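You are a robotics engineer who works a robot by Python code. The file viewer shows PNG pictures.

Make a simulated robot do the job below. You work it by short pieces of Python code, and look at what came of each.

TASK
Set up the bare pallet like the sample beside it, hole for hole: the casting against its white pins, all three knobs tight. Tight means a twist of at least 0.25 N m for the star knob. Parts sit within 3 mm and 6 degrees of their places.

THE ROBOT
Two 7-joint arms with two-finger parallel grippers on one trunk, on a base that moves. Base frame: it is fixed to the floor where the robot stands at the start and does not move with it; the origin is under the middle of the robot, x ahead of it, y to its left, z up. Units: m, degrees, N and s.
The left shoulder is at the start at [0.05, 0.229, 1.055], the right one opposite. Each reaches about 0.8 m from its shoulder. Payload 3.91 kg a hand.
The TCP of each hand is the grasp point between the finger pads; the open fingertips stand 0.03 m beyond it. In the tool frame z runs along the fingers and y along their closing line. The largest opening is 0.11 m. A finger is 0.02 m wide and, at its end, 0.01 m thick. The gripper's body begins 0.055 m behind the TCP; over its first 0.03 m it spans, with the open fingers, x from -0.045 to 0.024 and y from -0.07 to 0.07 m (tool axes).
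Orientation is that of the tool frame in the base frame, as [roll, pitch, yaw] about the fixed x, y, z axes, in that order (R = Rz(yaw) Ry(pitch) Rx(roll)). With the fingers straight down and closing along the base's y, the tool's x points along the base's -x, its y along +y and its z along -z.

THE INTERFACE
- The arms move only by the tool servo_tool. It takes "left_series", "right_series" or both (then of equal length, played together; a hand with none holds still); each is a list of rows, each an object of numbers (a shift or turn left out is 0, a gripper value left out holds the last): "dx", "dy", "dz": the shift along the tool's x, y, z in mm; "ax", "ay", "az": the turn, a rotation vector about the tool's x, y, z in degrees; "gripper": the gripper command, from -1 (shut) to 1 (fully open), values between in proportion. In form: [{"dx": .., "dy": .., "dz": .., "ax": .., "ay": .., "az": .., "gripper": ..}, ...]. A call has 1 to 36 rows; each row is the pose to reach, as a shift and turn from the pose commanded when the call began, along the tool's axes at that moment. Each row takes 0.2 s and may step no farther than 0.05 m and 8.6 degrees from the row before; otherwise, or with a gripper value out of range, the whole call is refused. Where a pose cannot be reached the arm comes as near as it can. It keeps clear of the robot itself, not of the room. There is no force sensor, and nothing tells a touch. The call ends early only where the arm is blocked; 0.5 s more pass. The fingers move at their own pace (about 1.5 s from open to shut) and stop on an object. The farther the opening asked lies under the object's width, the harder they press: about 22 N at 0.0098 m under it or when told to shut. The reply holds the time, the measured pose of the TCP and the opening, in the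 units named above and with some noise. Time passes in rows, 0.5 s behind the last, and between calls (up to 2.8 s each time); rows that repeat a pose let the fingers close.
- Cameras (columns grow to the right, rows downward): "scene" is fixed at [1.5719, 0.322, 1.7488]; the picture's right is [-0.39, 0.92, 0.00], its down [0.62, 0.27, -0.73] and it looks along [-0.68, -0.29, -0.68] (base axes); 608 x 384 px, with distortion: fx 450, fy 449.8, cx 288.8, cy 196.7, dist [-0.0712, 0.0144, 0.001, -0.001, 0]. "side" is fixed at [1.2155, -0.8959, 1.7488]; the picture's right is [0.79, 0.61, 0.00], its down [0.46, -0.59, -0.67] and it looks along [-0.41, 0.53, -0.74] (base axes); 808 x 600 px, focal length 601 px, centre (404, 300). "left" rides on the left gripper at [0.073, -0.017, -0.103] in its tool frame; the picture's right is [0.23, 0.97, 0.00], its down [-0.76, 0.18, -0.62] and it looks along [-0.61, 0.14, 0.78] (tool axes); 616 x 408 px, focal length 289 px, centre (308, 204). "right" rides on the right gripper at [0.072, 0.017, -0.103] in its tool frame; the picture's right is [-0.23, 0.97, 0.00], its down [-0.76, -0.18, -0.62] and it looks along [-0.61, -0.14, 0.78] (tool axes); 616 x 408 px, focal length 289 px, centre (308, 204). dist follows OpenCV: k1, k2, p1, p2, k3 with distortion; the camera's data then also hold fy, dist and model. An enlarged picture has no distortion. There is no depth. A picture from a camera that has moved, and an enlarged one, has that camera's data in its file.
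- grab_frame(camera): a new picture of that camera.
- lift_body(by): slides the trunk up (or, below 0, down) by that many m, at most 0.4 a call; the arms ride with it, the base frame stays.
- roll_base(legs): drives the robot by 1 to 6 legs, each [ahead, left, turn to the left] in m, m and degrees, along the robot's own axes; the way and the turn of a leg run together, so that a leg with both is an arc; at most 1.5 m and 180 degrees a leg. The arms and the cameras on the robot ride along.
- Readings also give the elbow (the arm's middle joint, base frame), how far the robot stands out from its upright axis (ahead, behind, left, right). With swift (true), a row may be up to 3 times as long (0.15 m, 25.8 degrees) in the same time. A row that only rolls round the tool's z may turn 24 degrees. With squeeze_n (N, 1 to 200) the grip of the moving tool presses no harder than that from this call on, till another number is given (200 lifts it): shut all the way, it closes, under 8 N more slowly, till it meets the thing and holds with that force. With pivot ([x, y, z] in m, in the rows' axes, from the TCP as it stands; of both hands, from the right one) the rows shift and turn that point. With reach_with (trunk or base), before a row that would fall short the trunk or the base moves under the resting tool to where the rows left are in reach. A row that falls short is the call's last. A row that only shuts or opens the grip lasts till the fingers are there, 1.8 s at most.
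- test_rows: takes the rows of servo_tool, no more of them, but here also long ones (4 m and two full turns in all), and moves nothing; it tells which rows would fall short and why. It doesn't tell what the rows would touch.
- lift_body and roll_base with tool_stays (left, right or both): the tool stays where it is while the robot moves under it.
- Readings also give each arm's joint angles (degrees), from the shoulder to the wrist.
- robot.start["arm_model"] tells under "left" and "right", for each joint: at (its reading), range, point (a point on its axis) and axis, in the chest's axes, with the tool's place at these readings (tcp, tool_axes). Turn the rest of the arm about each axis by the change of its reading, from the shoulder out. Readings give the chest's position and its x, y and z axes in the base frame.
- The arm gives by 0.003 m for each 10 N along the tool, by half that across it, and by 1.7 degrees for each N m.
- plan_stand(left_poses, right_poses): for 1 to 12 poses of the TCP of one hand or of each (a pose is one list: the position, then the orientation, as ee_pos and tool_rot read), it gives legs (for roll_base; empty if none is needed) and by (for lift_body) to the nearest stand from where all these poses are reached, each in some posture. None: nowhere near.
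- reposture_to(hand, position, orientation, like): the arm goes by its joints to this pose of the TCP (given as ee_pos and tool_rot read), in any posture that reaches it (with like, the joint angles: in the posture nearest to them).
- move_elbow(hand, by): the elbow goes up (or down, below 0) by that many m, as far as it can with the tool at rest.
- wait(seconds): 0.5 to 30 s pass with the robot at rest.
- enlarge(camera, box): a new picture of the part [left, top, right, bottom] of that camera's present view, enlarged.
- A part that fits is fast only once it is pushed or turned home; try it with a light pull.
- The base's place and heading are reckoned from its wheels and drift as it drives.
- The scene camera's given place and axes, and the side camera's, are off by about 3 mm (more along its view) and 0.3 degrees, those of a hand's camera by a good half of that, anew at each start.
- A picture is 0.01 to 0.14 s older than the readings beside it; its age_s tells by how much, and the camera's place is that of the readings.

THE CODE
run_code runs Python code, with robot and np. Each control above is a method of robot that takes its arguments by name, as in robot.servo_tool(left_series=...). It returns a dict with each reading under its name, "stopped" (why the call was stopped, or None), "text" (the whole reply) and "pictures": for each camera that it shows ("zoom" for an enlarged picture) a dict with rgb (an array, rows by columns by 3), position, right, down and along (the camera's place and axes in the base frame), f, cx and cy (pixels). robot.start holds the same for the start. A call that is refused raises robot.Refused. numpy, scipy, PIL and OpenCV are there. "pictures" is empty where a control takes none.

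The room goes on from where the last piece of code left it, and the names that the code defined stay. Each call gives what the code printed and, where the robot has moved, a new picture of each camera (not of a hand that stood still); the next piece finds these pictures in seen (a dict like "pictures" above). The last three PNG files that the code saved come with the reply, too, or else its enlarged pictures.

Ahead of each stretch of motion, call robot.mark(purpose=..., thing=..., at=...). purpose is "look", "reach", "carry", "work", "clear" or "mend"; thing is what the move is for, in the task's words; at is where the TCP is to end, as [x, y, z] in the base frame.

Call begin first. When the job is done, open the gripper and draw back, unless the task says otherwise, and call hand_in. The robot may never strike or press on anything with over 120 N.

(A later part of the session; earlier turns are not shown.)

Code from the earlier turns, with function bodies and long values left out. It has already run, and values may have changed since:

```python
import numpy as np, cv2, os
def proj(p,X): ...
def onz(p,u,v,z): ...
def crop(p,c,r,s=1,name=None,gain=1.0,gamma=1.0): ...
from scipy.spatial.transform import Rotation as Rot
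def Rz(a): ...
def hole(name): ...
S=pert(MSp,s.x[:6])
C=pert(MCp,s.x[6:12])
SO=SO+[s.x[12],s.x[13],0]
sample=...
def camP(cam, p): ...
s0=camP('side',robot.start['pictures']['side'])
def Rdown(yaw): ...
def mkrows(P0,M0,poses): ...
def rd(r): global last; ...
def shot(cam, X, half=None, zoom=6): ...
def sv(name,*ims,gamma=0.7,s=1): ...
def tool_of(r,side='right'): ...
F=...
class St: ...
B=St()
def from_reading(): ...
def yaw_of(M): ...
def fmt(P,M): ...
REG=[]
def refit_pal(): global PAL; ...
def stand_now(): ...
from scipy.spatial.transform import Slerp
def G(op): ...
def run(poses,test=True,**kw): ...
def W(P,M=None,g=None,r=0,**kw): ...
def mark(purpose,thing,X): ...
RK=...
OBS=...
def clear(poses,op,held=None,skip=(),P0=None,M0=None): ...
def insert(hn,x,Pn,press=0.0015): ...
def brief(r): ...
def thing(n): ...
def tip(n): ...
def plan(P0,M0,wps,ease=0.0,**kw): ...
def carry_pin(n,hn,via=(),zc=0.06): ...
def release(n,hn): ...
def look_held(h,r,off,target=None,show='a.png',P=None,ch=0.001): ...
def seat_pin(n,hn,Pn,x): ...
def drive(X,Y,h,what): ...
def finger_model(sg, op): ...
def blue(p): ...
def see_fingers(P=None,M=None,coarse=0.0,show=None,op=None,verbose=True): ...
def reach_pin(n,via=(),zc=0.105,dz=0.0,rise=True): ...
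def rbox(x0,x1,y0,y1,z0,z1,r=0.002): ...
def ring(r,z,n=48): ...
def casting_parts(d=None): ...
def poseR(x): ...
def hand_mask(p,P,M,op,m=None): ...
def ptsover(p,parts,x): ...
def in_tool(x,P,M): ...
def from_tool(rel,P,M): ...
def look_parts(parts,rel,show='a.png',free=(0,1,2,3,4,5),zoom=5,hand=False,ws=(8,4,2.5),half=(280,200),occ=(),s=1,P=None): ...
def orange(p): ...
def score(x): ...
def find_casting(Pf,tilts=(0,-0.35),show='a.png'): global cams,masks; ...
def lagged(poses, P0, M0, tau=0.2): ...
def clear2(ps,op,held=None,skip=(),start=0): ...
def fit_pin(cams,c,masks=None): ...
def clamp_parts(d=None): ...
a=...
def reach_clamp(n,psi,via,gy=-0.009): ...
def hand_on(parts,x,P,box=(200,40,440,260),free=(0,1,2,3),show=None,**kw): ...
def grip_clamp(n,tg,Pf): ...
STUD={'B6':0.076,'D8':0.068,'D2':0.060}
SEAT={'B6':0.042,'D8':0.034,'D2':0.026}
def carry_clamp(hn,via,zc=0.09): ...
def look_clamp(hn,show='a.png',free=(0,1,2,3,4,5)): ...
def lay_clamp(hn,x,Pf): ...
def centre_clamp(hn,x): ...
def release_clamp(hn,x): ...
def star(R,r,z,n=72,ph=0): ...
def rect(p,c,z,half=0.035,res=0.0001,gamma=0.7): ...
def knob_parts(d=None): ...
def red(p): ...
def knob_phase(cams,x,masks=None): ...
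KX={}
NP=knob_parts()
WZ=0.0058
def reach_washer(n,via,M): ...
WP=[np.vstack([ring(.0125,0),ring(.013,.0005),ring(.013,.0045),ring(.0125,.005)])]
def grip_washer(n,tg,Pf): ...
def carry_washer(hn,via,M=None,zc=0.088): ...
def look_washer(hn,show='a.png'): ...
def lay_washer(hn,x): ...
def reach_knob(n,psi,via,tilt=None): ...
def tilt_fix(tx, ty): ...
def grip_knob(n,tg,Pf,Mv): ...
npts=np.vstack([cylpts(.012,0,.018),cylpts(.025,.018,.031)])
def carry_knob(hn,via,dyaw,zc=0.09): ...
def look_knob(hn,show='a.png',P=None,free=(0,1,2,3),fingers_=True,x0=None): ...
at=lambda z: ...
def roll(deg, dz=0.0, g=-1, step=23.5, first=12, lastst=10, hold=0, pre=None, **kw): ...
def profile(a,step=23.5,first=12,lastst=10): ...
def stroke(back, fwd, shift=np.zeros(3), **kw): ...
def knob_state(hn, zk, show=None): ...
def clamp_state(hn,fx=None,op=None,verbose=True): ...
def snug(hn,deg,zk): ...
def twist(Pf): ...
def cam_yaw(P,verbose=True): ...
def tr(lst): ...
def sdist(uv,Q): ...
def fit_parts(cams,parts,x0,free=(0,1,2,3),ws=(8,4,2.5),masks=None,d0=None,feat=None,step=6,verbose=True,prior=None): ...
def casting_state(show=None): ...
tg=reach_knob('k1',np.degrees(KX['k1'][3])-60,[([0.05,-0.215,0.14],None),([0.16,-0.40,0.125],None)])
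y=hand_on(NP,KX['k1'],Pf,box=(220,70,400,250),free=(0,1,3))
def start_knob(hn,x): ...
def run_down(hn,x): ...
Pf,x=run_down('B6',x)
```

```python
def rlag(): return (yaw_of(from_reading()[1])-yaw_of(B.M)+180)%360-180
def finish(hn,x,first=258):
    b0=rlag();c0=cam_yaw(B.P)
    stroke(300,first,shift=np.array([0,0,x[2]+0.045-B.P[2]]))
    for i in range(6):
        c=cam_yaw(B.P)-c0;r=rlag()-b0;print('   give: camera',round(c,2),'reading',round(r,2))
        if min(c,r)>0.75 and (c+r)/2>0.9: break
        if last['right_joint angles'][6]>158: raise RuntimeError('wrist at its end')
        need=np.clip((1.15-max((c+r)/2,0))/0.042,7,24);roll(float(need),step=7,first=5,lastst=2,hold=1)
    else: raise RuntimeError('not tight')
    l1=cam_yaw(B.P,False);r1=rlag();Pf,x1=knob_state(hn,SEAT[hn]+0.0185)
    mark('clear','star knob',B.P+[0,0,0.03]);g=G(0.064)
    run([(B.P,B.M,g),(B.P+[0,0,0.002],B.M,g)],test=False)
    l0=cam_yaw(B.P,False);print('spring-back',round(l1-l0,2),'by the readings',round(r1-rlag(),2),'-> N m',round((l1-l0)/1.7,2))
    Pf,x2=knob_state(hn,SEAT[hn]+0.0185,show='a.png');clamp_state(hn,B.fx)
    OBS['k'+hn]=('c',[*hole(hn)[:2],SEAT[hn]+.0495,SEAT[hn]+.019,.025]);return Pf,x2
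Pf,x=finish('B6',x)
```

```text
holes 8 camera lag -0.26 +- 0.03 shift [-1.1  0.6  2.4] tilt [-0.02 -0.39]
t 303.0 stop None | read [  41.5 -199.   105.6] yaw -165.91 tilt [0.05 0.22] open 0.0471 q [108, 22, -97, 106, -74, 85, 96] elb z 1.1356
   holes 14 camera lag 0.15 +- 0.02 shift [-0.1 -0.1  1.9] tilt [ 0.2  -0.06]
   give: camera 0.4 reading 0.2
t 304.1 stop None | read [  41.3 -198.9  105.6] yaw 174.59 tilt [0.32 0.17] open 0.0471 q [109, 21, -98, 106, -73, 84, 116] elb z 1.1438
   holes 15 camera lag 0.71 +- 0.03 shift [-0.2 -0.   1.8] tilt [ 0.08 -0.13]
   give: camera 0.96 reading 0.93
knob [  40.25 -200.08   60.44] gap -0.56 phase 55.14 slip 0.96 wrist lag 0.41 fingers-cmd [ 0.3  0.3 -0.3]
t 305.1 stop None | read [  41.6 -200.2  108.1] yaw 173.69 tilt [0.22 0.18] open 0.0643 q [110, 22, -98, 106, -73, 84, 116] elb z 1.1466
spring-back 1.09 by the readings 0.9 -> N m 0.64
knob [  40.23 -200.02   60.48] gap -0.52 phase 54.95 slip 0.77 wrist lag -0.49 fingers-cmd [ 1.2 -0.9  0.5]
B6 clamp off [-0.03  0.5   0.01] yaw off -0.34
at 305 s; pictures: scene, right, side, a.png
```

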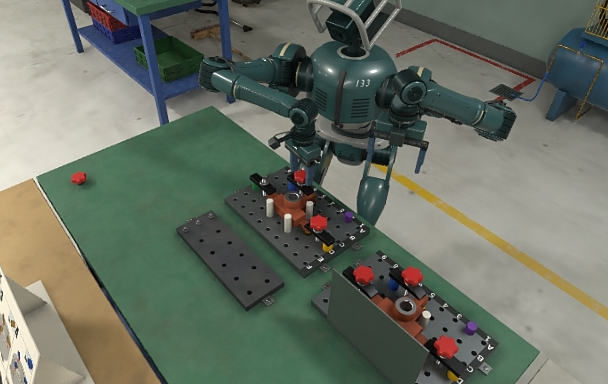

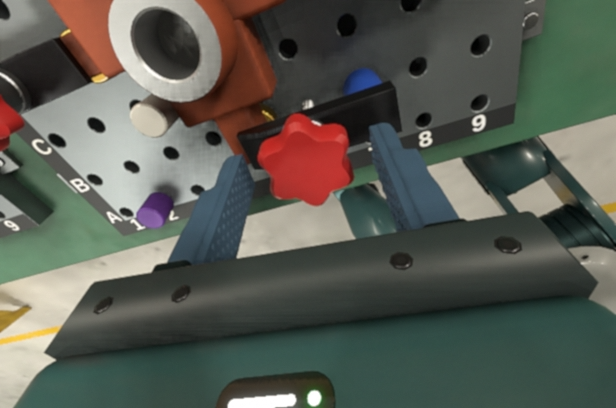

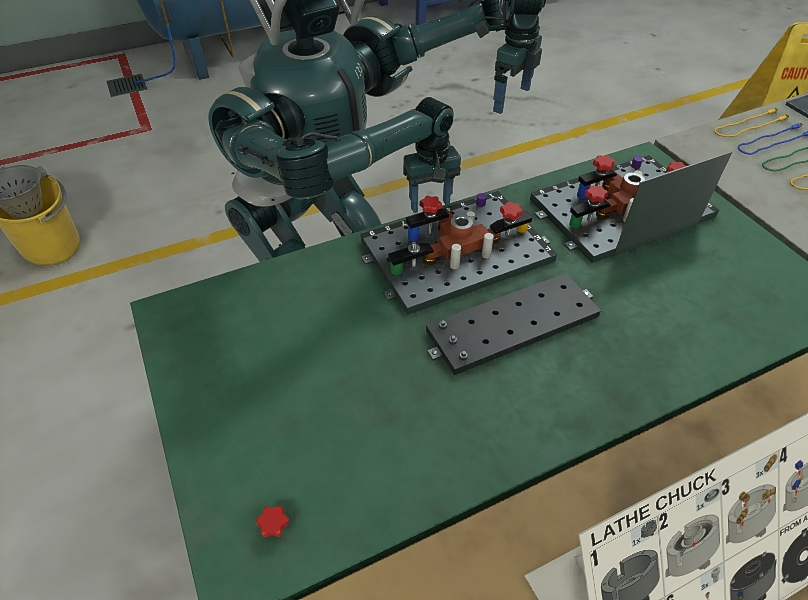

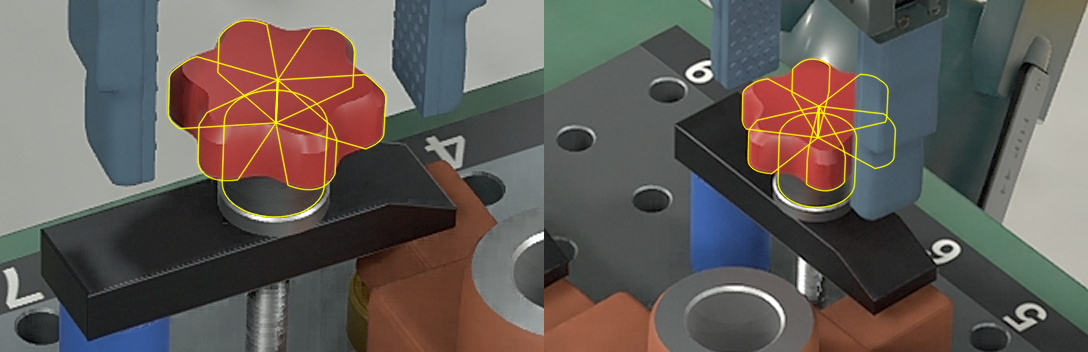

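```python
print('bucket',onz(s0,45,245,-0.82),'shelf leg',onz(camP('scene',robot.start['pictures']['scene']),230,100,-0.82))
B.P=np.r_[(B.P[:2]+Pf[:2])/2,B.P[2]]
ps=plan(B.P,B.M,[W([*B.P[:2],0.155],g=G(0.064),r=0.02,v=0.02),W([0.185,-0.58,0.14],Rz(-29)@B.M)],v0=0.012,v1=0.01)
assert clear2(ps,0.064)>0.003
mark('clear','star knob',ps[-1][0]);run(ps)
drive(-0.313,-0.665,70,('reach','star knob'))
Pn=see_fingers(coarse=0.016,show='a.png');B.P=Pn.copy();REG.append((tool_of(last),(Pn,B.M)));refit_pal();print(stand_now(),fmt(B.P,B.M))
```

```text
bucket [-1.4004 -1.2679 -0.82  ] shelf leg [-0.8564 -2.0072 -0.82  ]
clearance [('kB6', 6.6), ('sB6', 28.6), ('clB6', 29.7), ('cboss', 31.2)]
clearance [('kB6', 6.5), ('clB6', 23.7), ('wB6', 26.9), ('sB6', 27.0)]
t 308.1 stop None | read [ 181.9 -579.6  138.9] yaw 144.49 tilt [0.31 0.27] open 0.0643 q [115, 89, -95, 114, -81, 108, 89] elb z 1.056
t 310.6 stop None | read [ 204.7 -482.6  138. ] yaw -172.11 tilt [0.17 0.23] open 0.0643 q [115, 89, -95, 114, -81, 108, 89] elb z 1.0569
(array([-0.313, -0.662,  0.225]), np.float64(71.2), array([-0.08 , -0.688,  0.225]))
fingers [ 207.46 -491.48  139.41] d [ 2.79 -8.92  1.39] op 66.2 res 0.47 [12, 33, 45, 51]
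(array([-0.311, -0.671,  0.227]), np.float64(71.2), array([-0.078, -0.697,  0.227])) [ 207.5 -491.5  139.4] yaw -172.11 tilt [0. 0.]
at 311 s; pictures: scene, right, left, side, a.png
```

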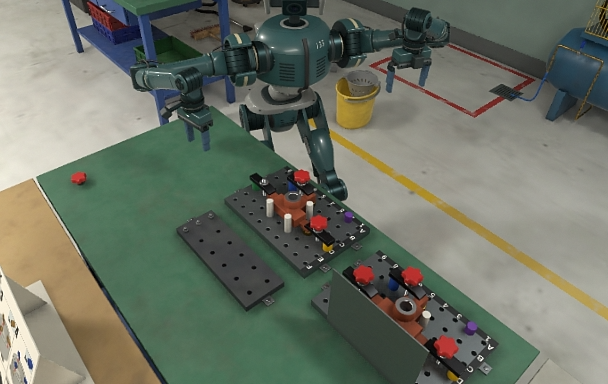

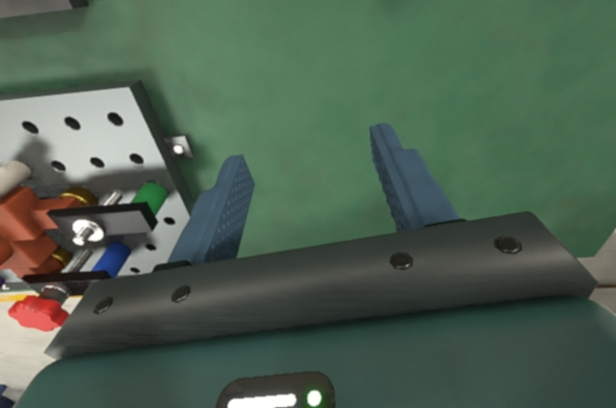

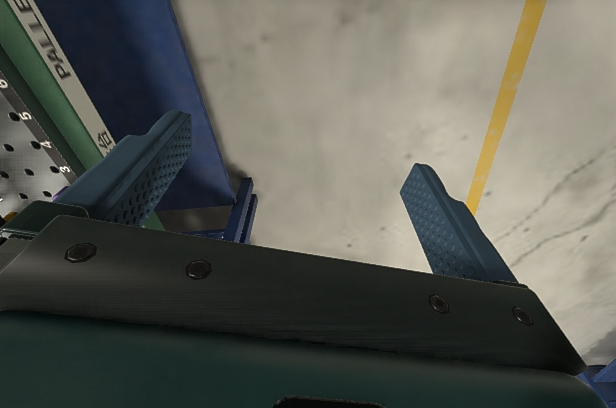

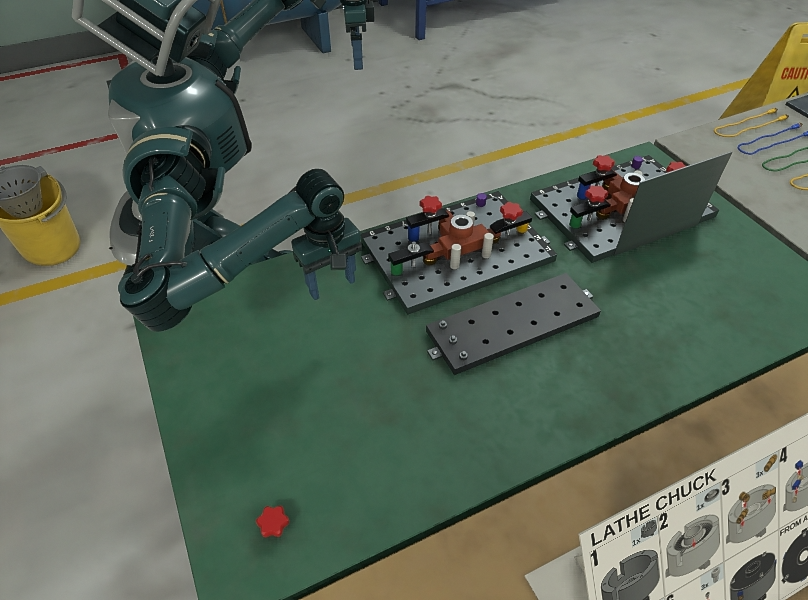

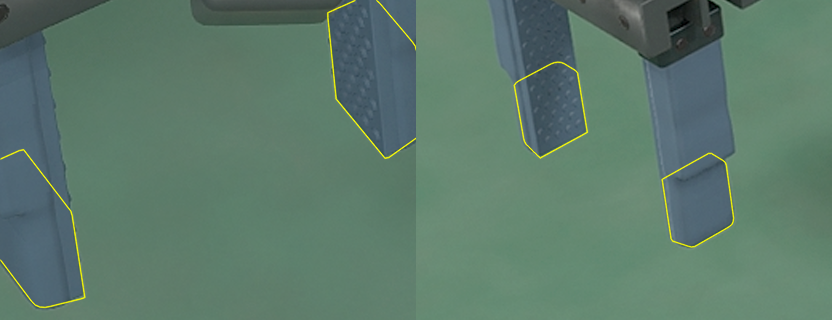

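```python
c=cam_yaw(B.P)
if abs(c)<0.8: B.M=Rz(c)@B.M
tilt_fix(0.15,0.2)
KX['k3']=fit_parts([crop(p,proj(p,KX['k3'][:3]+[0,0,.017]),110) for p in(S,C)],NP,KX['k3'],free=(0,1,3),ws=(4,2),step=2)
xx=KX['k3'];psi=np.degrees(xx[3])-180
Mk=Rdown(psi);Mk=Rot.from_rotvec(Rz(psi+180)@[0,-12,0],degrees=True).as_matrix()@Mk;print(Mk[:,2])
tg=xx[:3]+[0,0,0.024]-Mk@[0,0,0.021]
ps=plan(B.P,B.M,[W(tg+[-0.012,0,0.06],Mk,g=G(0.064),r=0.03),W(tg+[0,0,0.003],v=0.025)],v0=0.012,v1=0.004,ease=0.001)
assert clear2(ps,0.064)>0.003
mark('reach','star knob',tg);run(ps)
Pf=see_fingers(coarse=0.005,show='a.png');REG.append((tool_of(last),(Pf,B.M)))
y=hand_on(NP,KX['k3'],Pf,box=(220,70,400,250),free=(0,1,3),show='c.png')
```

```text
holes 8 camera lag -0.27 +- 0.07 shift [0.4 0.2 2. ] tilt [ 0.1  -0.07]
pose [ 533.19 -725.83  -22.  ] deg [7.03 0.   0.  ] res 0.31 [316, 167]
[ 0.2064  0.0254 -0.9781]
clearance [('k3', 6.7), ('table', 16.1), ('pallet', 146.1), ('clD8', 150.4)]
clearance [('k3', 5.2), ('table', 16.2), ('pallet', 144.2), ('clD8', 145.5)]
t 313.8 stop None | read [ 529.8 -724.8   25.6] yaw -172.61 tilt [11.92  1.45] open 0.0643 q [106, 100, -103, 51, -97, 79, 15] elb z 1.0308
fingers [ 529.56 -725.85   25.69] d [0.71 0.51 0.15] op 65.4 res 0.44 [45, 46, 38]
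pose [ 533.81 -724.58  -22.  ] deg [6.94 0.   0.  ] res 0.6 [183]
at 314 s; pictures: scene, right, side, a.png, c.png
```

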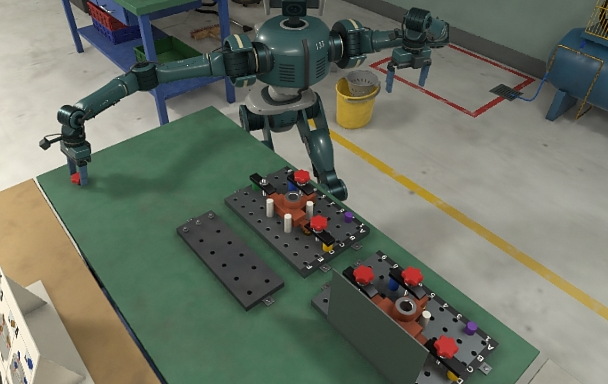

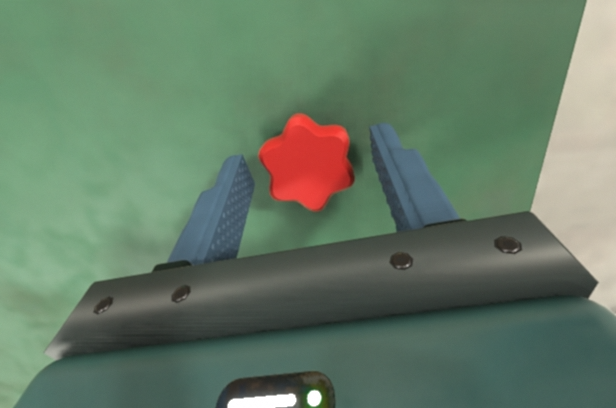

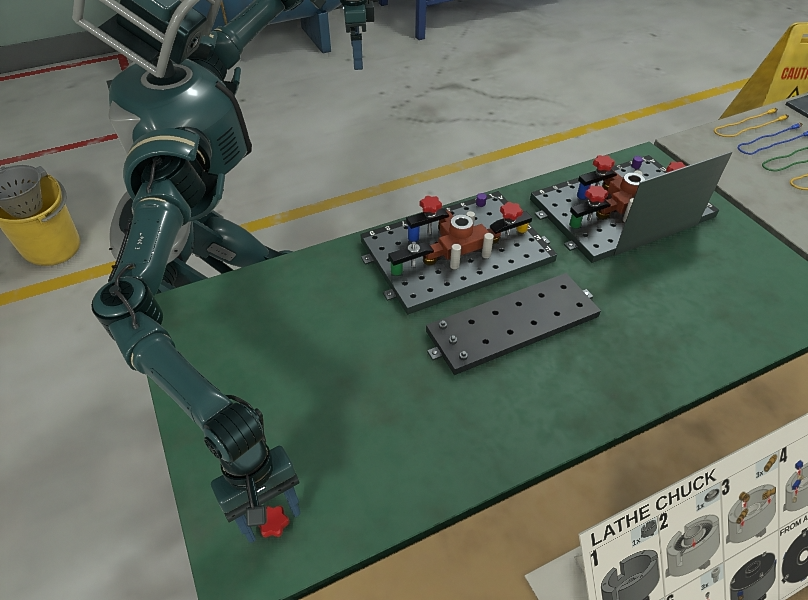

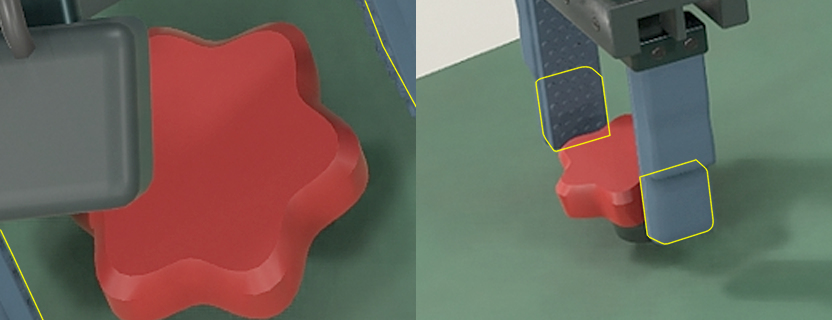

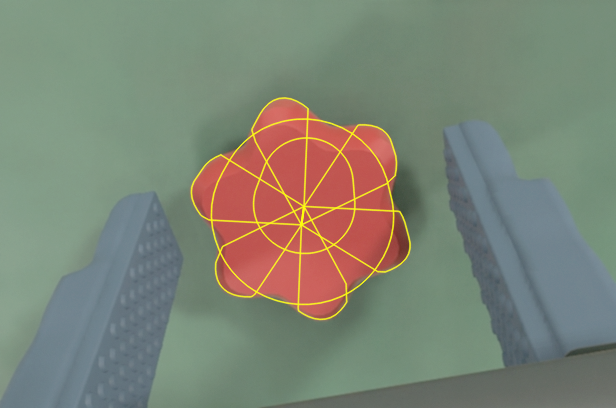

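```python
grip_knob('k3',tg,np.array([0.5291,-0.7268,Pf[2]]),B.M)
rel=B.rel;dyaw=90;Mf=Rz(dyaw)@B.M;hov=hole('D8')+[0,0,STUD['D8']+0.005]-Mf@rel[0];z=hov[2]+0.02
wps=[W(B.P+[-0.006,0,0.05],g=-1,r=0.03),W([0.3,-0.48,z],Rz(50)@B.M,r=0.07),W([*hov[:2],z],Mf,r=0.012),W(hov,v=0.012)]
ps=plan(B.P,B.M,wps,v0=0.006,v1=0.004,ease=0.001);print(len(ps))
assert clear2(ps,0.047,rel[0]+npts@rel[1].T,start=2)>0.003
mark('carry','star knob',hov-[0,0,0.014]);run(ps)
Pf,x=look_knob('D8',free=range(6))
```

```text
t 315.0 stop None | read [ 528.5 -724.3   23.9] yaw -172.51 tilt [11.92  1.47] open 0.0472 q [106, 100, -103, 51, -97, 79, 16] elb z 1.0287
20
clearance [('sD8', 5.1), ('wD8', 20.0), ('clD8', 24.7), ('table', 41.3)]
clearance [('sD8', 5.1), ('wD8', 20.1), ('clD8', 24.7), ('D9', 42.2)]
t 319.3 stop None | read [ 118.6 -285.4  120.2] yaw -82.71 tilt [-1.61 11.8 ] open 0.0472 q [106, 57, -97, 98, -83, 84, 14] elb z 1.0943
fingers [ 120.58 -283.71  118.09] d [0.04 0.62 0.55] op 49.5 res 0.3 [19, 33, 38, 41]
pose [ 120.56 -279.     74.31] deg [96.91  0.02  0.35] res 0.19 [70, 80]
in tool [-4.53  0.56 43.79] rel yaw -0.12
at 319 s; pictures: scene, right, side, a.png
```

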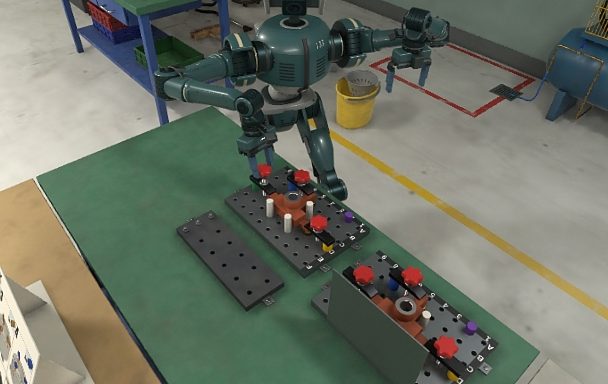

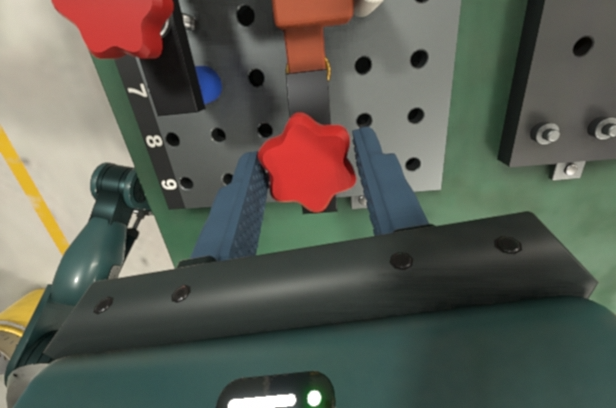

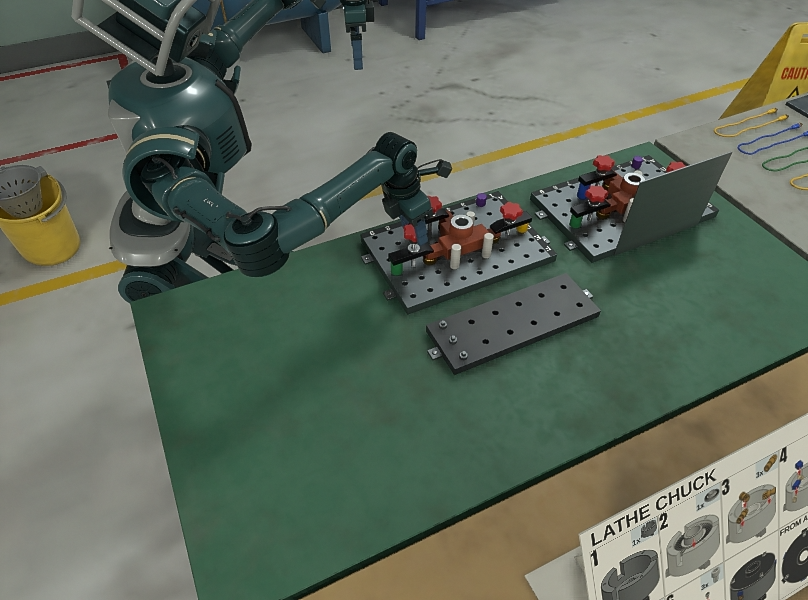

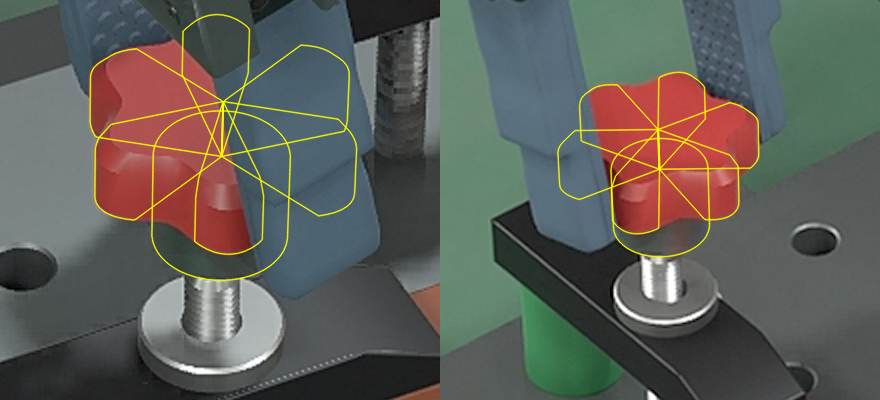

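```python
B.rel=in_tool(x,Pf,B.M)
Pf,x=start_knob('D8',x)
mark('work','star knob',B.P)
ax=hole('D8');P0=B.P.copy();M0=B.M.copy()
run([(ax+Rz(-a)@(P0-ax),Rz(-a)@M0,-1) for a in(6,14,20)],test=False)
Pf,x=knob_state('D8',x[2]-0.0001)
psi=np.degrees(x[3]);psi+=round((yaw_of(B.M)-psi)/60)*60
Mv=Rdown(psi);Pv=np.r_[ax[:2],x[2]+0.045];g=G(0.064)
B.P=np.r_[(B.P[:2]+Pf[:2])/2,B.P[2]]
mid=(B.P+Pv)/2;Mm=Slerp([0,1],Rot.from_matrix([B.M,Mv]))(0.5).as_matrix()
ps=[(B.P,B.M,g),(mid,Mm,g),(Pv,Mv,g)]+[(Pv,Rz(a)@Mv,g) for a in profile(180)]
ps.append((Pv,ps[-1][1],-1))
run(ps)
Pf,x=knob_state('D8',x[2],show='a.png')
```

```text
t 320.8 stop None | read [ 118.2 -285.8  104.5] yaw -82.71 tilt [-1.34 12.04] open 0.0472 q [104, 57, -98, 99, -85, 82, 15] elb z 1.0908
knob [ 120.21 -280.01   58.72] gap 5.72 phase 36.8 slip -0.22 wrist lag 0.26 fingers-cmd [ 0.1 -0.2  1.3]
t 321.8 stop None | read [ 117.  -285.6  103. ] yaw -102.61 tilt [ 2.86 11.87] open 0.0472 q [105, 56, -98, 100, -89, 83, 38] elb z 1.0933
knob [ 120.16 -280.02   58.59] gap 5.59 phase 17.16 slip 0.13 wrist lag 0.36 fingers-cmd [ 0.1 -0.5  1.5]
TEST right hand would fall short: row 12, 13 (row 12: joint 3, 7 at its end (1 is at the shoulder); short by 0.001 m and 32.0 degrees; another posture of the arm reaches the last pose; with reach_with the robot looks for a place from which the rows are in reach)
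Traceback (most recent call last):
  File "code96", line 14, in <module>
    run(ps)
    ~~~^^^^
  File "code32", line 42, in run
    if 'fall short' in tr['text'] and 'no row' not in tr['text']: print('TEST',tr['text']);raise RuntimeError('short')
                                                                                           ^^^^^^^^^^^^^^^^^^^^^^^^^^^
RuntimeError: short
at 322 s; pictures: scene, right, side, 779_zoom.png, 780_zoom.png, 781_zoom.png
```

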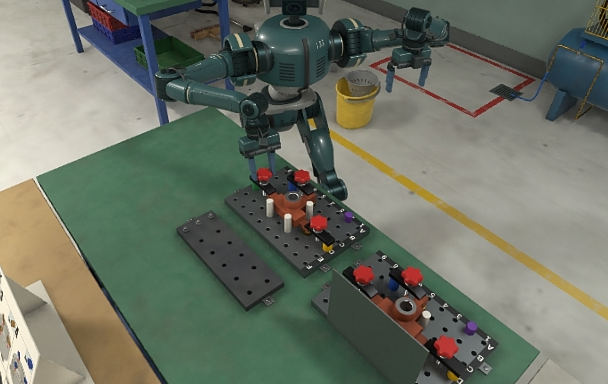

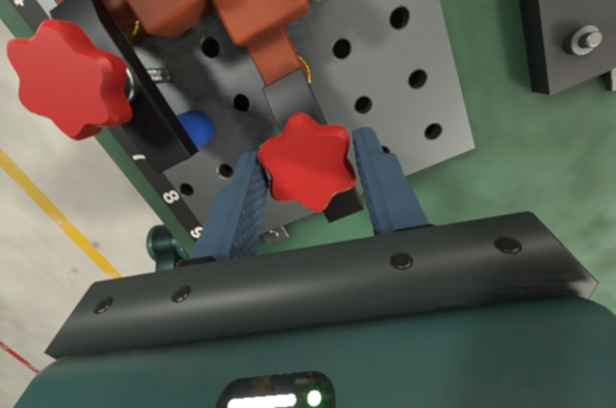

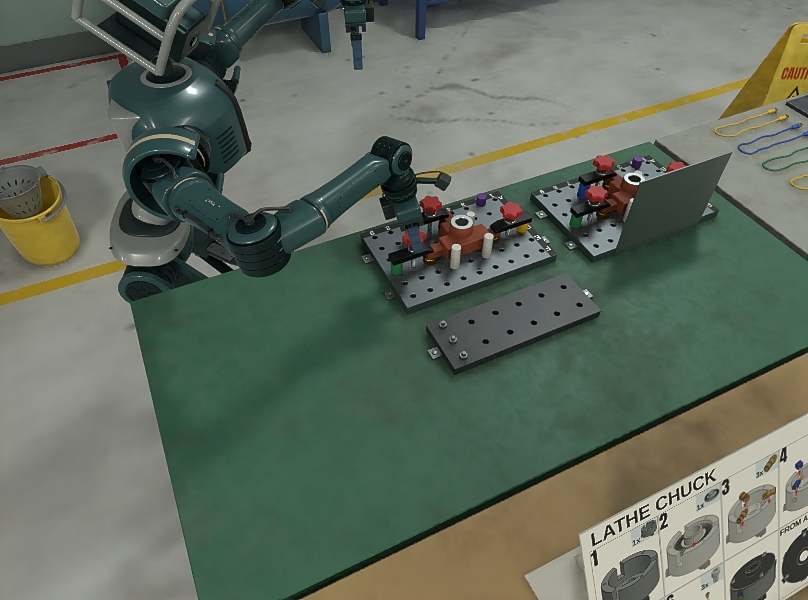

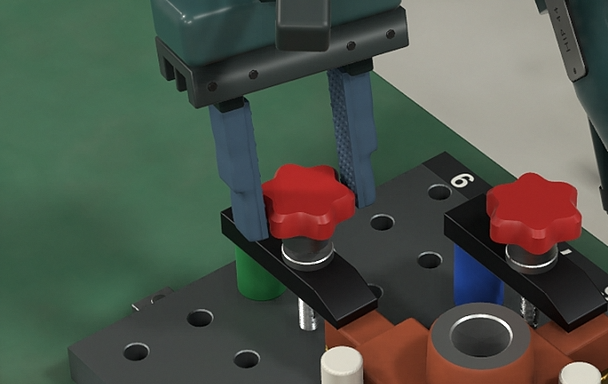

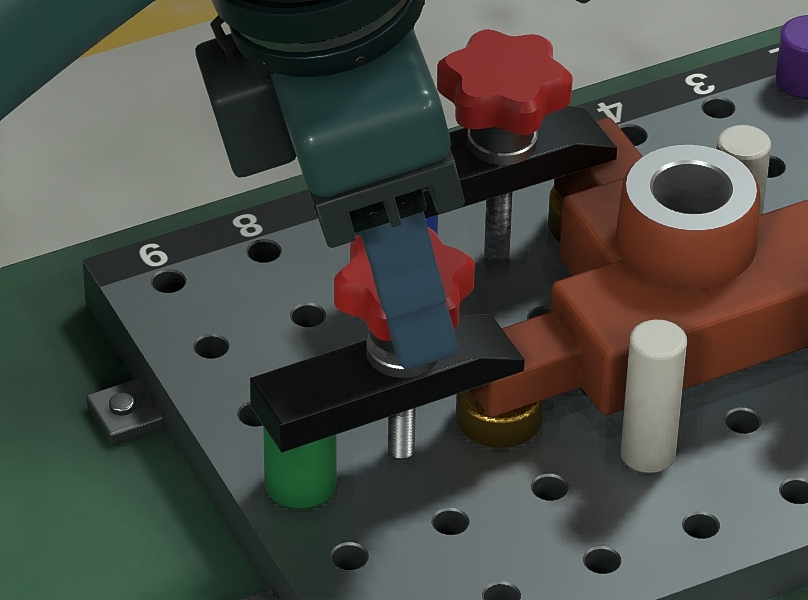

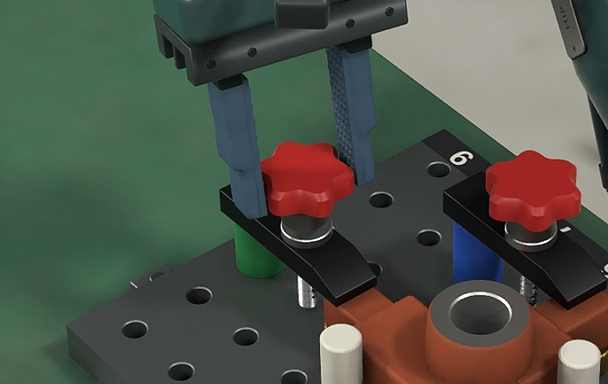

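```python
print([round(r['az'],1) for r in mkrows(B.P,B.M,ps)])
_mk=mkrows
def mkrows(P0,M0,poses):
    rows=_mk(P0,M0,poses);prev=np.zeros(3)
    for r in rows:
        a=np.array([r['ax'],r['ay'],r['az']]);n=np.linalg.norm(a)
        if n>90:
            b=a*(n-360)/n
            if np.linalg.norm(b-prev)<np.linalg.norm(a-prev): a=b
        r['ax'],r['ay'],r['az']=map(float,a);prev=a
    return rows
print([round(r['az'],1) for r in mkrows(B.P,B.M,ps)])
run(ps)
Pf,x=knob_state('D8',x[2],show='a.png')
```

```text
[0.0, -0.1, -0.1, -12.1, -34.6, -57.1, -79.5, -102.0, -124.4, -146.9, -169.2, 178.9, 178.9]
[0.0, -0.1, -0.1, -12.1, -34.6, -57.1, -79.5, -102.0, -124.4, -146.9, -169.2, -179.1, -179.1]
t 325.9 stop None | read [ 118.5 -279.8  105.6] yaw 77.59 tilt [-0.05  0.22] open 0.0472 q [101, 50, -93, 89, -83, 95, -147] elb z 1.0858
knob [ 120.1  -279.97   58.52] gap 5.52 phase 16.97 slip -0.19 wrist lag 0.43 fingers-cmd [-0.2 -0.1 -0.3]
at 326 s; pictures: scene, right, side, a.png
```

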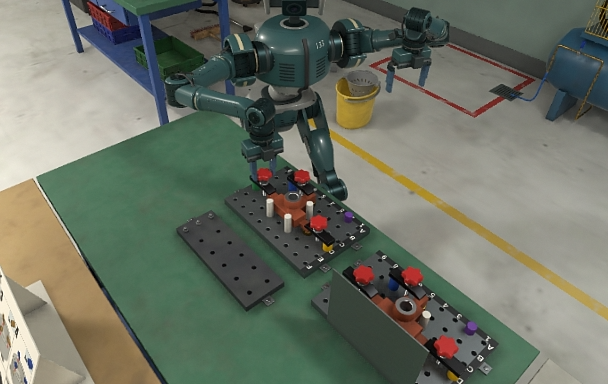

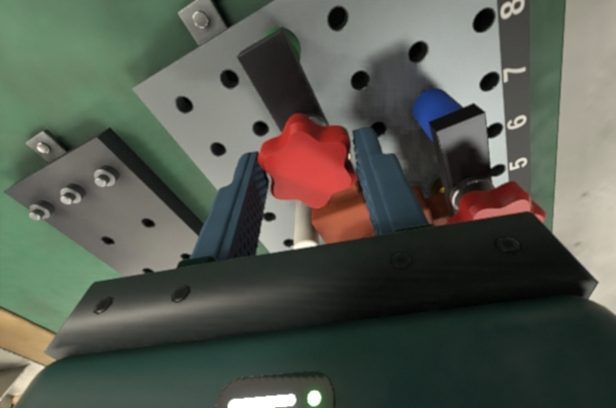

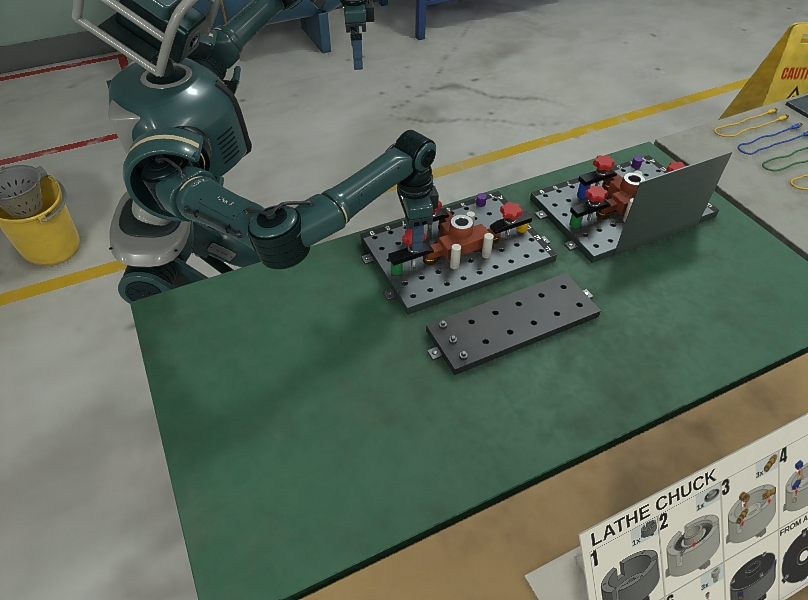

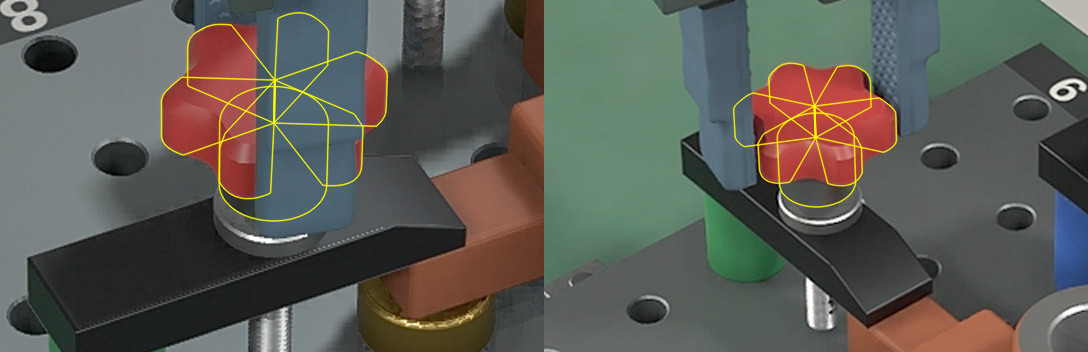

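```python
Pf,x=run_down('D8',x)
assert 0.0004<x[2]-SEAT['D8']-0.019<0.0010
Pf,x=finish('D8',x,first=240)
```

```text
t 329.1 stop None | read [ 118.6 -280.9  102.9] yaw 137.49 tilt [-0.36  0.06] open 0.0472 q [109, 49, -105, 88, -78, 90, 152] elb z 1.1109
knob [ 120.16 -280.07   57.45] gap 4.45 phase 17.7 slip 0.54 wrist lag 0.33 fingers-cmd [-0.5  0.2 -1.8]
t 337.1 stop None | read [ 118.1 -281.7  100.6] yaw 137.39 tilt [-0.28 -0.01] open 0.0472 q [108, 48, -105, 88, -78, 89, 152] elb z 1.1144
knob [ 120.11 -280.08   56.17] gap 3.17 phase 17.21 slip 0.05 wrist lag 0.23 fingers-cmd [-0.6  0.2 -1.9]
t 344.8 stop None | read [ 118.1 -281.3  100.7] yaw 137.59 tilt [-0.06 -0.22] open 0.0472 q [109, 48, -106, 88, -77, 89, 152] elb z 1.1109
knob [ 120.16 -280.05   54.93] gap 1.93 phase 17.37 slip 0.21 wrist lag 0.43 fingers-cmd [-0.4  0.2 -1.3]
t 352.4 stop None | read [ 118.2 -281.6   99. ] yaw 137.49 tilt [-0.06 -0.36] open 0.0472 q [109, 48, -106, 88, -77, 89, 152] elb z 1.1133
knob [ 120.16 -280.06   53.56] gap 0.56 phase 17.31 slip 0.15 wrist lag 0.33 fingers-cmd [-0.1 -0.1 -0.8]
D8 clamp off [ 0.73 -0.11 -0.02] yaw off 0.24
   holes 17 camera lag -0.05 +- 0.02 shift [-0.4 -0.1  1.1] tilt [-0.2  -0.05]
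t 359.6 stop None | read [ 116.7 -280.2   97.7] yaw -162.11 tilt [0.06 0.13] open 0.0472 q [106, 49, -102, 89, -80, 90, 92] elb z 1.1034
   holes 4 camera lag 0.05 +- 0.04 shift [-0.9 -0.1  0.9] tilt [-0.05 -0.02]
   give: camera 0.1 reading 0.4
t 360.8 stop None | read [ 116.4 -280.1   97.7] yaw 177.19 tilt [ 0.1 -0. ] open 0.0472 q [106, 49, -102, 89, -80, 90, 113] elb z 1.1069
   holes 8 camera lag 0.9 +- 0.03 shift [-1.4  0.1  1. ] tilt [-0.06 -0.18]
   give: camera 0.95 reading 1.12
knob [ 120.16 -279.97   52.71] gap -0.29 phase 57.04 slip 1.3 wrist lag 1.45 fingers-cmd [-0.5  0.7 -0.4]
t 361.9 stop None | read [ 116.7 -281.6  100.2] yaw 176.09 tilt [ 0.1  -0.01] open 0.064 q [106, 49, -102, 89, -79, 90, 114] elb z 1.106
spring-back 1.07 by the readings 1.1 -> N m 0.63
knob [ 120.14 -279.92   52.65] gap -0.35 phase 56.7 slip 0.96 wrist lag 0.35 fingers-cmd [ 0.   0.2 -0.6]
D8 clamp off [ 0.65 -0.15 -0.16] yaw off 0.13
at 362 s; pictures: scene, right, side, a.png
```

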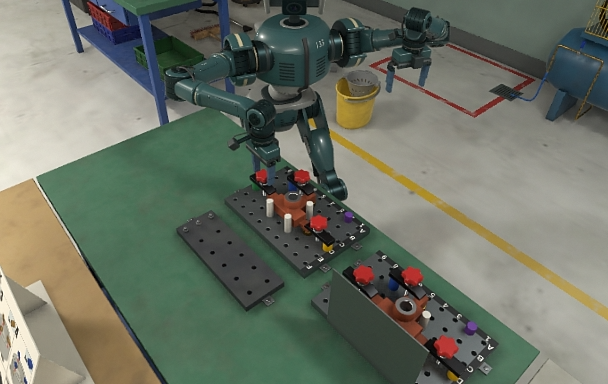

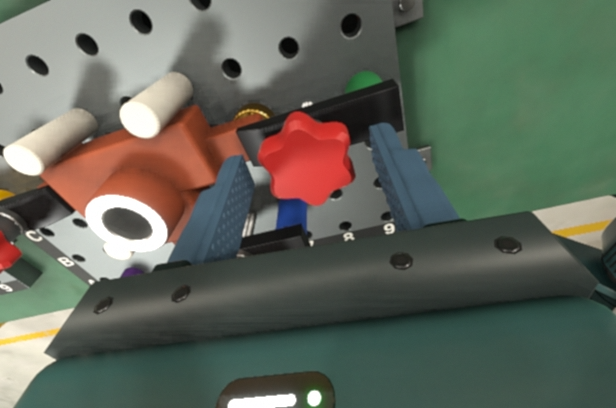

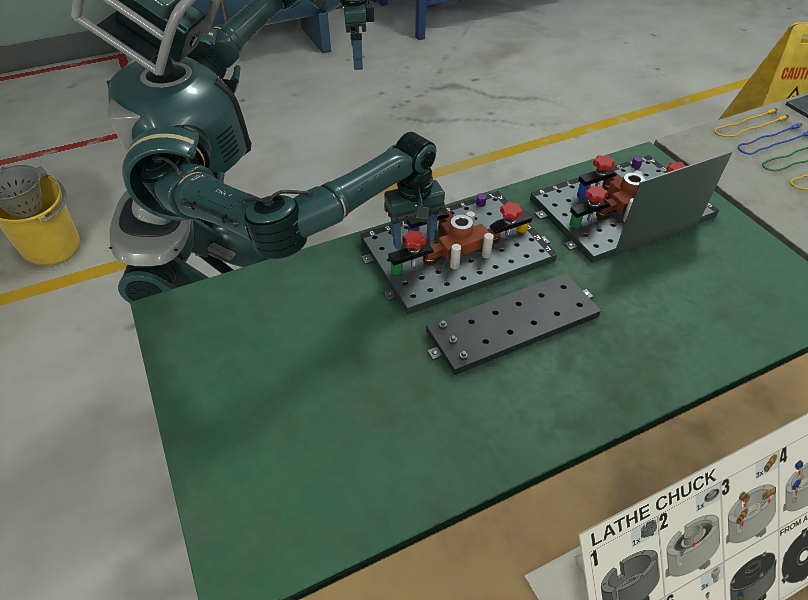

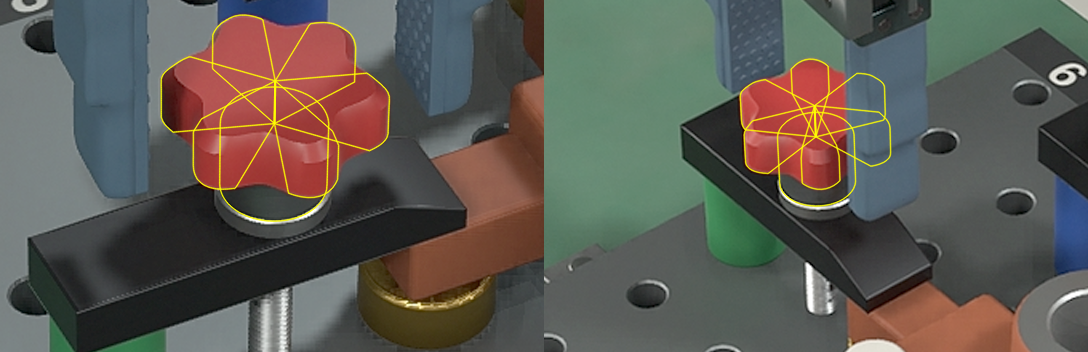

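```python
ps=plan(B.P,B.M,[W([*B.P[:2],0.165],g=G(0.064),r=0.02,v=0.022),W([0.19,-0.56,0.2],g=1)],v0=0.012,v1=0.01)
assert clear2(ps,0.064)>0.003
mark('clear','star knob',ps[-1][0]);run(ps)
F=[shot(c,[0.09,-0.16,0.04],zoom=3.4) for c in('side','scene')]
for hn,ph in(('D2',47.14),('B6',54.95),('D8',56.7)):
    c=hole(hn)+[0,0,SEAT[hn]+0.019];fx=[shot(cm,c+[0,0,.015]) for cm in('side','scene')]
    y=fit_parts(fx,NP,np.r_[c,np.radians(ph),0,0],ws=(5,3,2),step=2,verbose=False)
    print('knob',hn,'off',np.round((y[:3]-c)*1000,2),'turned since',round(np.degrees(y[3])-ph,2));clamp_state(hn,fx)
y=casting_state()
for hn,(h,r_) in sample.items():
    c=hole(hn);fx=[shot(cm,c+[0,0,h/2]) for cm in('side','scene')]
    parts=[np.vstack([ring(r_-.001,0),ring(r_,.001),ring(r_,h-.001),ring(r_-.001,h)])]
    z=fit_parts(fx,parts,np.r_[c,0,0,0],free=(0,1,2,4,5) if h>0.05 else (0,1,2),ws=(4,2.5,2),step=3,verbose=False,prior=np.array([.002,.002,.001,1,.03,.03]))
    print(hn,'off',np.round((z[:3]-c)*1000,2),'tilt',np.round(np.degrees(z[4:]),1))
sv('a.png',F[0],gamma=0.75);sv('b.png',F[1],gamma=0.75,s=1.3)
a=shot('scene',SO+[0.08,-0.16,0.04],zoom=3.4);sv('c.png',a,gamma=0.75,s=1.3)
```

```text
clearance [('kD8', 7.0), ('sD8', 29.0), ('clD8', 30.3), ('wD8', 31.9)]
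clearance [('kD8', 7.0), ('clD8', 24.0), ('wD8', 27.1), ('sD8', 27.3)]
TEST right hand would fall short: row 9, 10, 11 (row 9: joint 6 at its end (1 is at the shoulder); short by 0.007 m and 0.0 degrees; another posture of the arm reaches the last pose; with reach_with the robot looks for a place from which the rows are in reach)
Traceback (most recent call last):
  File "code99", line 4, in <module>
    mark('clear','star knob',ps[-1][0]);run(ps)
                                        ~~~^^^^
  File "code32", line 42, in run
    if 'fall short' in tr['text'] and 'no row' not in tr['text']: print('TEST',tr['text']);raise RuntimeError('short')
                                                                                           ^^^^^^^^^^^^^^^^^^^^^^^^^^^
RuntimeError: short
at 362 s; pictures: scene, side
```

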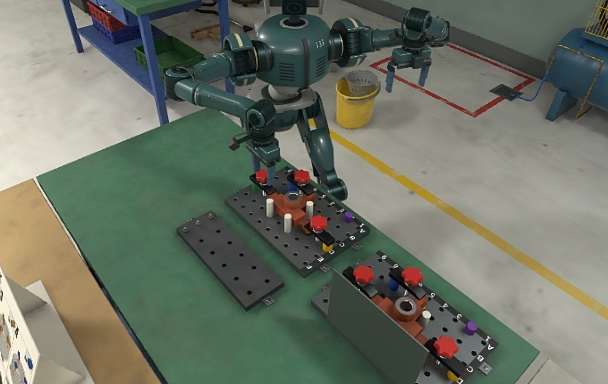

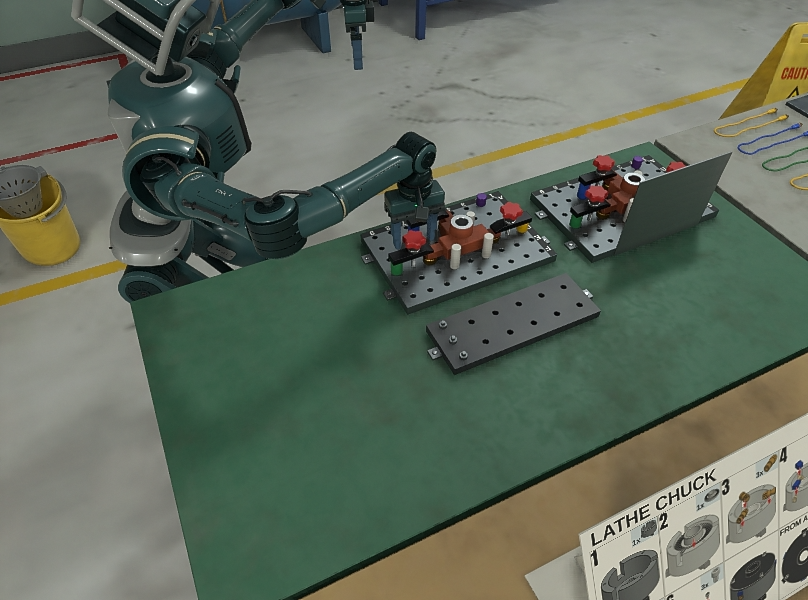

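```python
ps=plan(B.P,B.M,[W([*B.P[:2],0.16],g=G(0.064),r=0.02,v=0.022),W([0.19,-0.55,0.155],g=1)],v0=0.012,v1=0.01)
assert clear2(ps,0.064)>0.003
mark('clear','star knob',ps[-1][0]);run(ps)
F=[shot(c,[0.09,-0.16,0.04],zoom=3.4) for c in('side','scene')]
for hn,ph in(('D2',47.14),('B6',54.95),('D8',56.7)):
    c=hole(hn)+[0,0,SEAT[hn]+0.019];fx=[shot(cm,c+[0,0,.015]) for cm in('side','scene')]
    y=fit_parts(fx,NP,np.r_[c,np.radians(ph),0,0],ws=(5,3,2),step=2,verbose=False)
    print('knob',hn,'off',np.round((y[:3]-c)*1000,2),'turned since',round(np.degrees(y[3])-ph,2));clamp_state(hn,fx)
y=casting_state()
for hn,(h,r_) in sample.items():
    c=hole(hn);fx=[shot(cm,c+[0,0,h/2]) for cm in('side','scene')]
    parts=[np.vstack([ring(r_-.001,0),ring(r_,.001),ring(r_,h-.001),ring(r_-.001,h)])]
    z=fit_parts(fx,parts,np.r_[c,0,0,0],free=(0,1,2,4,5) if h>0.05 else (0,1,2),ws=(4,2.5,2),step=3,verbose=False,prior=np.array([.002,.002,.001,1,.03,.03]))
    print(hn,'off',np.round((z[:3]-c)*1000,2),'tilt',np.round(np.degrees(z[4:]),1))
sv('a.png',F[0],gamma=0.75);sv('b.png',F[1],gamma=0.75,s=1.3)
a=shot('scene',SO+[0.08,-0.16,0.04],zoom=3.4);sv('c.png',a,gamma=0.75,s=1.3)
```

```text
clearance [('kD8', 7.0), ('sD8', 28.8), ('clD8', 29.8), ('wD8', 31.5)]
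clearance [('kD8', 7.0), ('clD8', 23.9), ('wD8', 27.0), ('sD8', 27.3)]
t 365.1 stop None | read [ 189.4 -550.2  155.7] yaw 176.19 tilt [0.01 0.1 ] open 0.1094 q [121, 99, -92, 123, -78, 116, 102] elb z 1.0319
knob D2 off [ 0.07 -0.03 -0.49] turned since 0.14
D2 clamp off [-0.2  -0.85  0.  ] yaw off -0.01
knob B6 off [ 0.18 -0.03 -0.5 ] turned since -0.11
B6 clamp off [-0.1   0.52 -0.14] yaw off -0.33
knob D8 off [ 0.07  0.07 -0.38] turned since 0.28
D8 clamp off [ 0.68 -0.14 -0.11] yaw off 0.12
pose [ 108.64 -158.98   13.96] deg [-0.08  0.09 -0.13] res 0.31 [236, 162]
B7 off [-0.13 -0.34 -0.19] tilt [0. 0.]
D9 off [-0.23 -0.34 -0.51] tilt [0. 0.]
D1 off [ 0.03 -0.33 -0.64] tilt [0. 0.]
A2 off [-0.2   0.26 -0.25] tilt [0. 0.]
C4 off [-0.3  -0.35 -0.03] tilt [-1.1  0.9]
E6 off [ 0.57  0.15 -0.25] tilt [-0.1 -0.3]
E4 off [ 0.46 -0.05 -0.24] tilt [-0.1 -0.3]
B5 off [-0.19  0.03  0.3 ] tilt [0. 0.]
D7 off [ 0.86 -0.41  0.12] tilt [0. 0.]
D3 off [-0.55  0.07 -1.23] tilt [0. 0.]
at 365 s; pictures: scene, right, side, a.png, b.png, c.png
```

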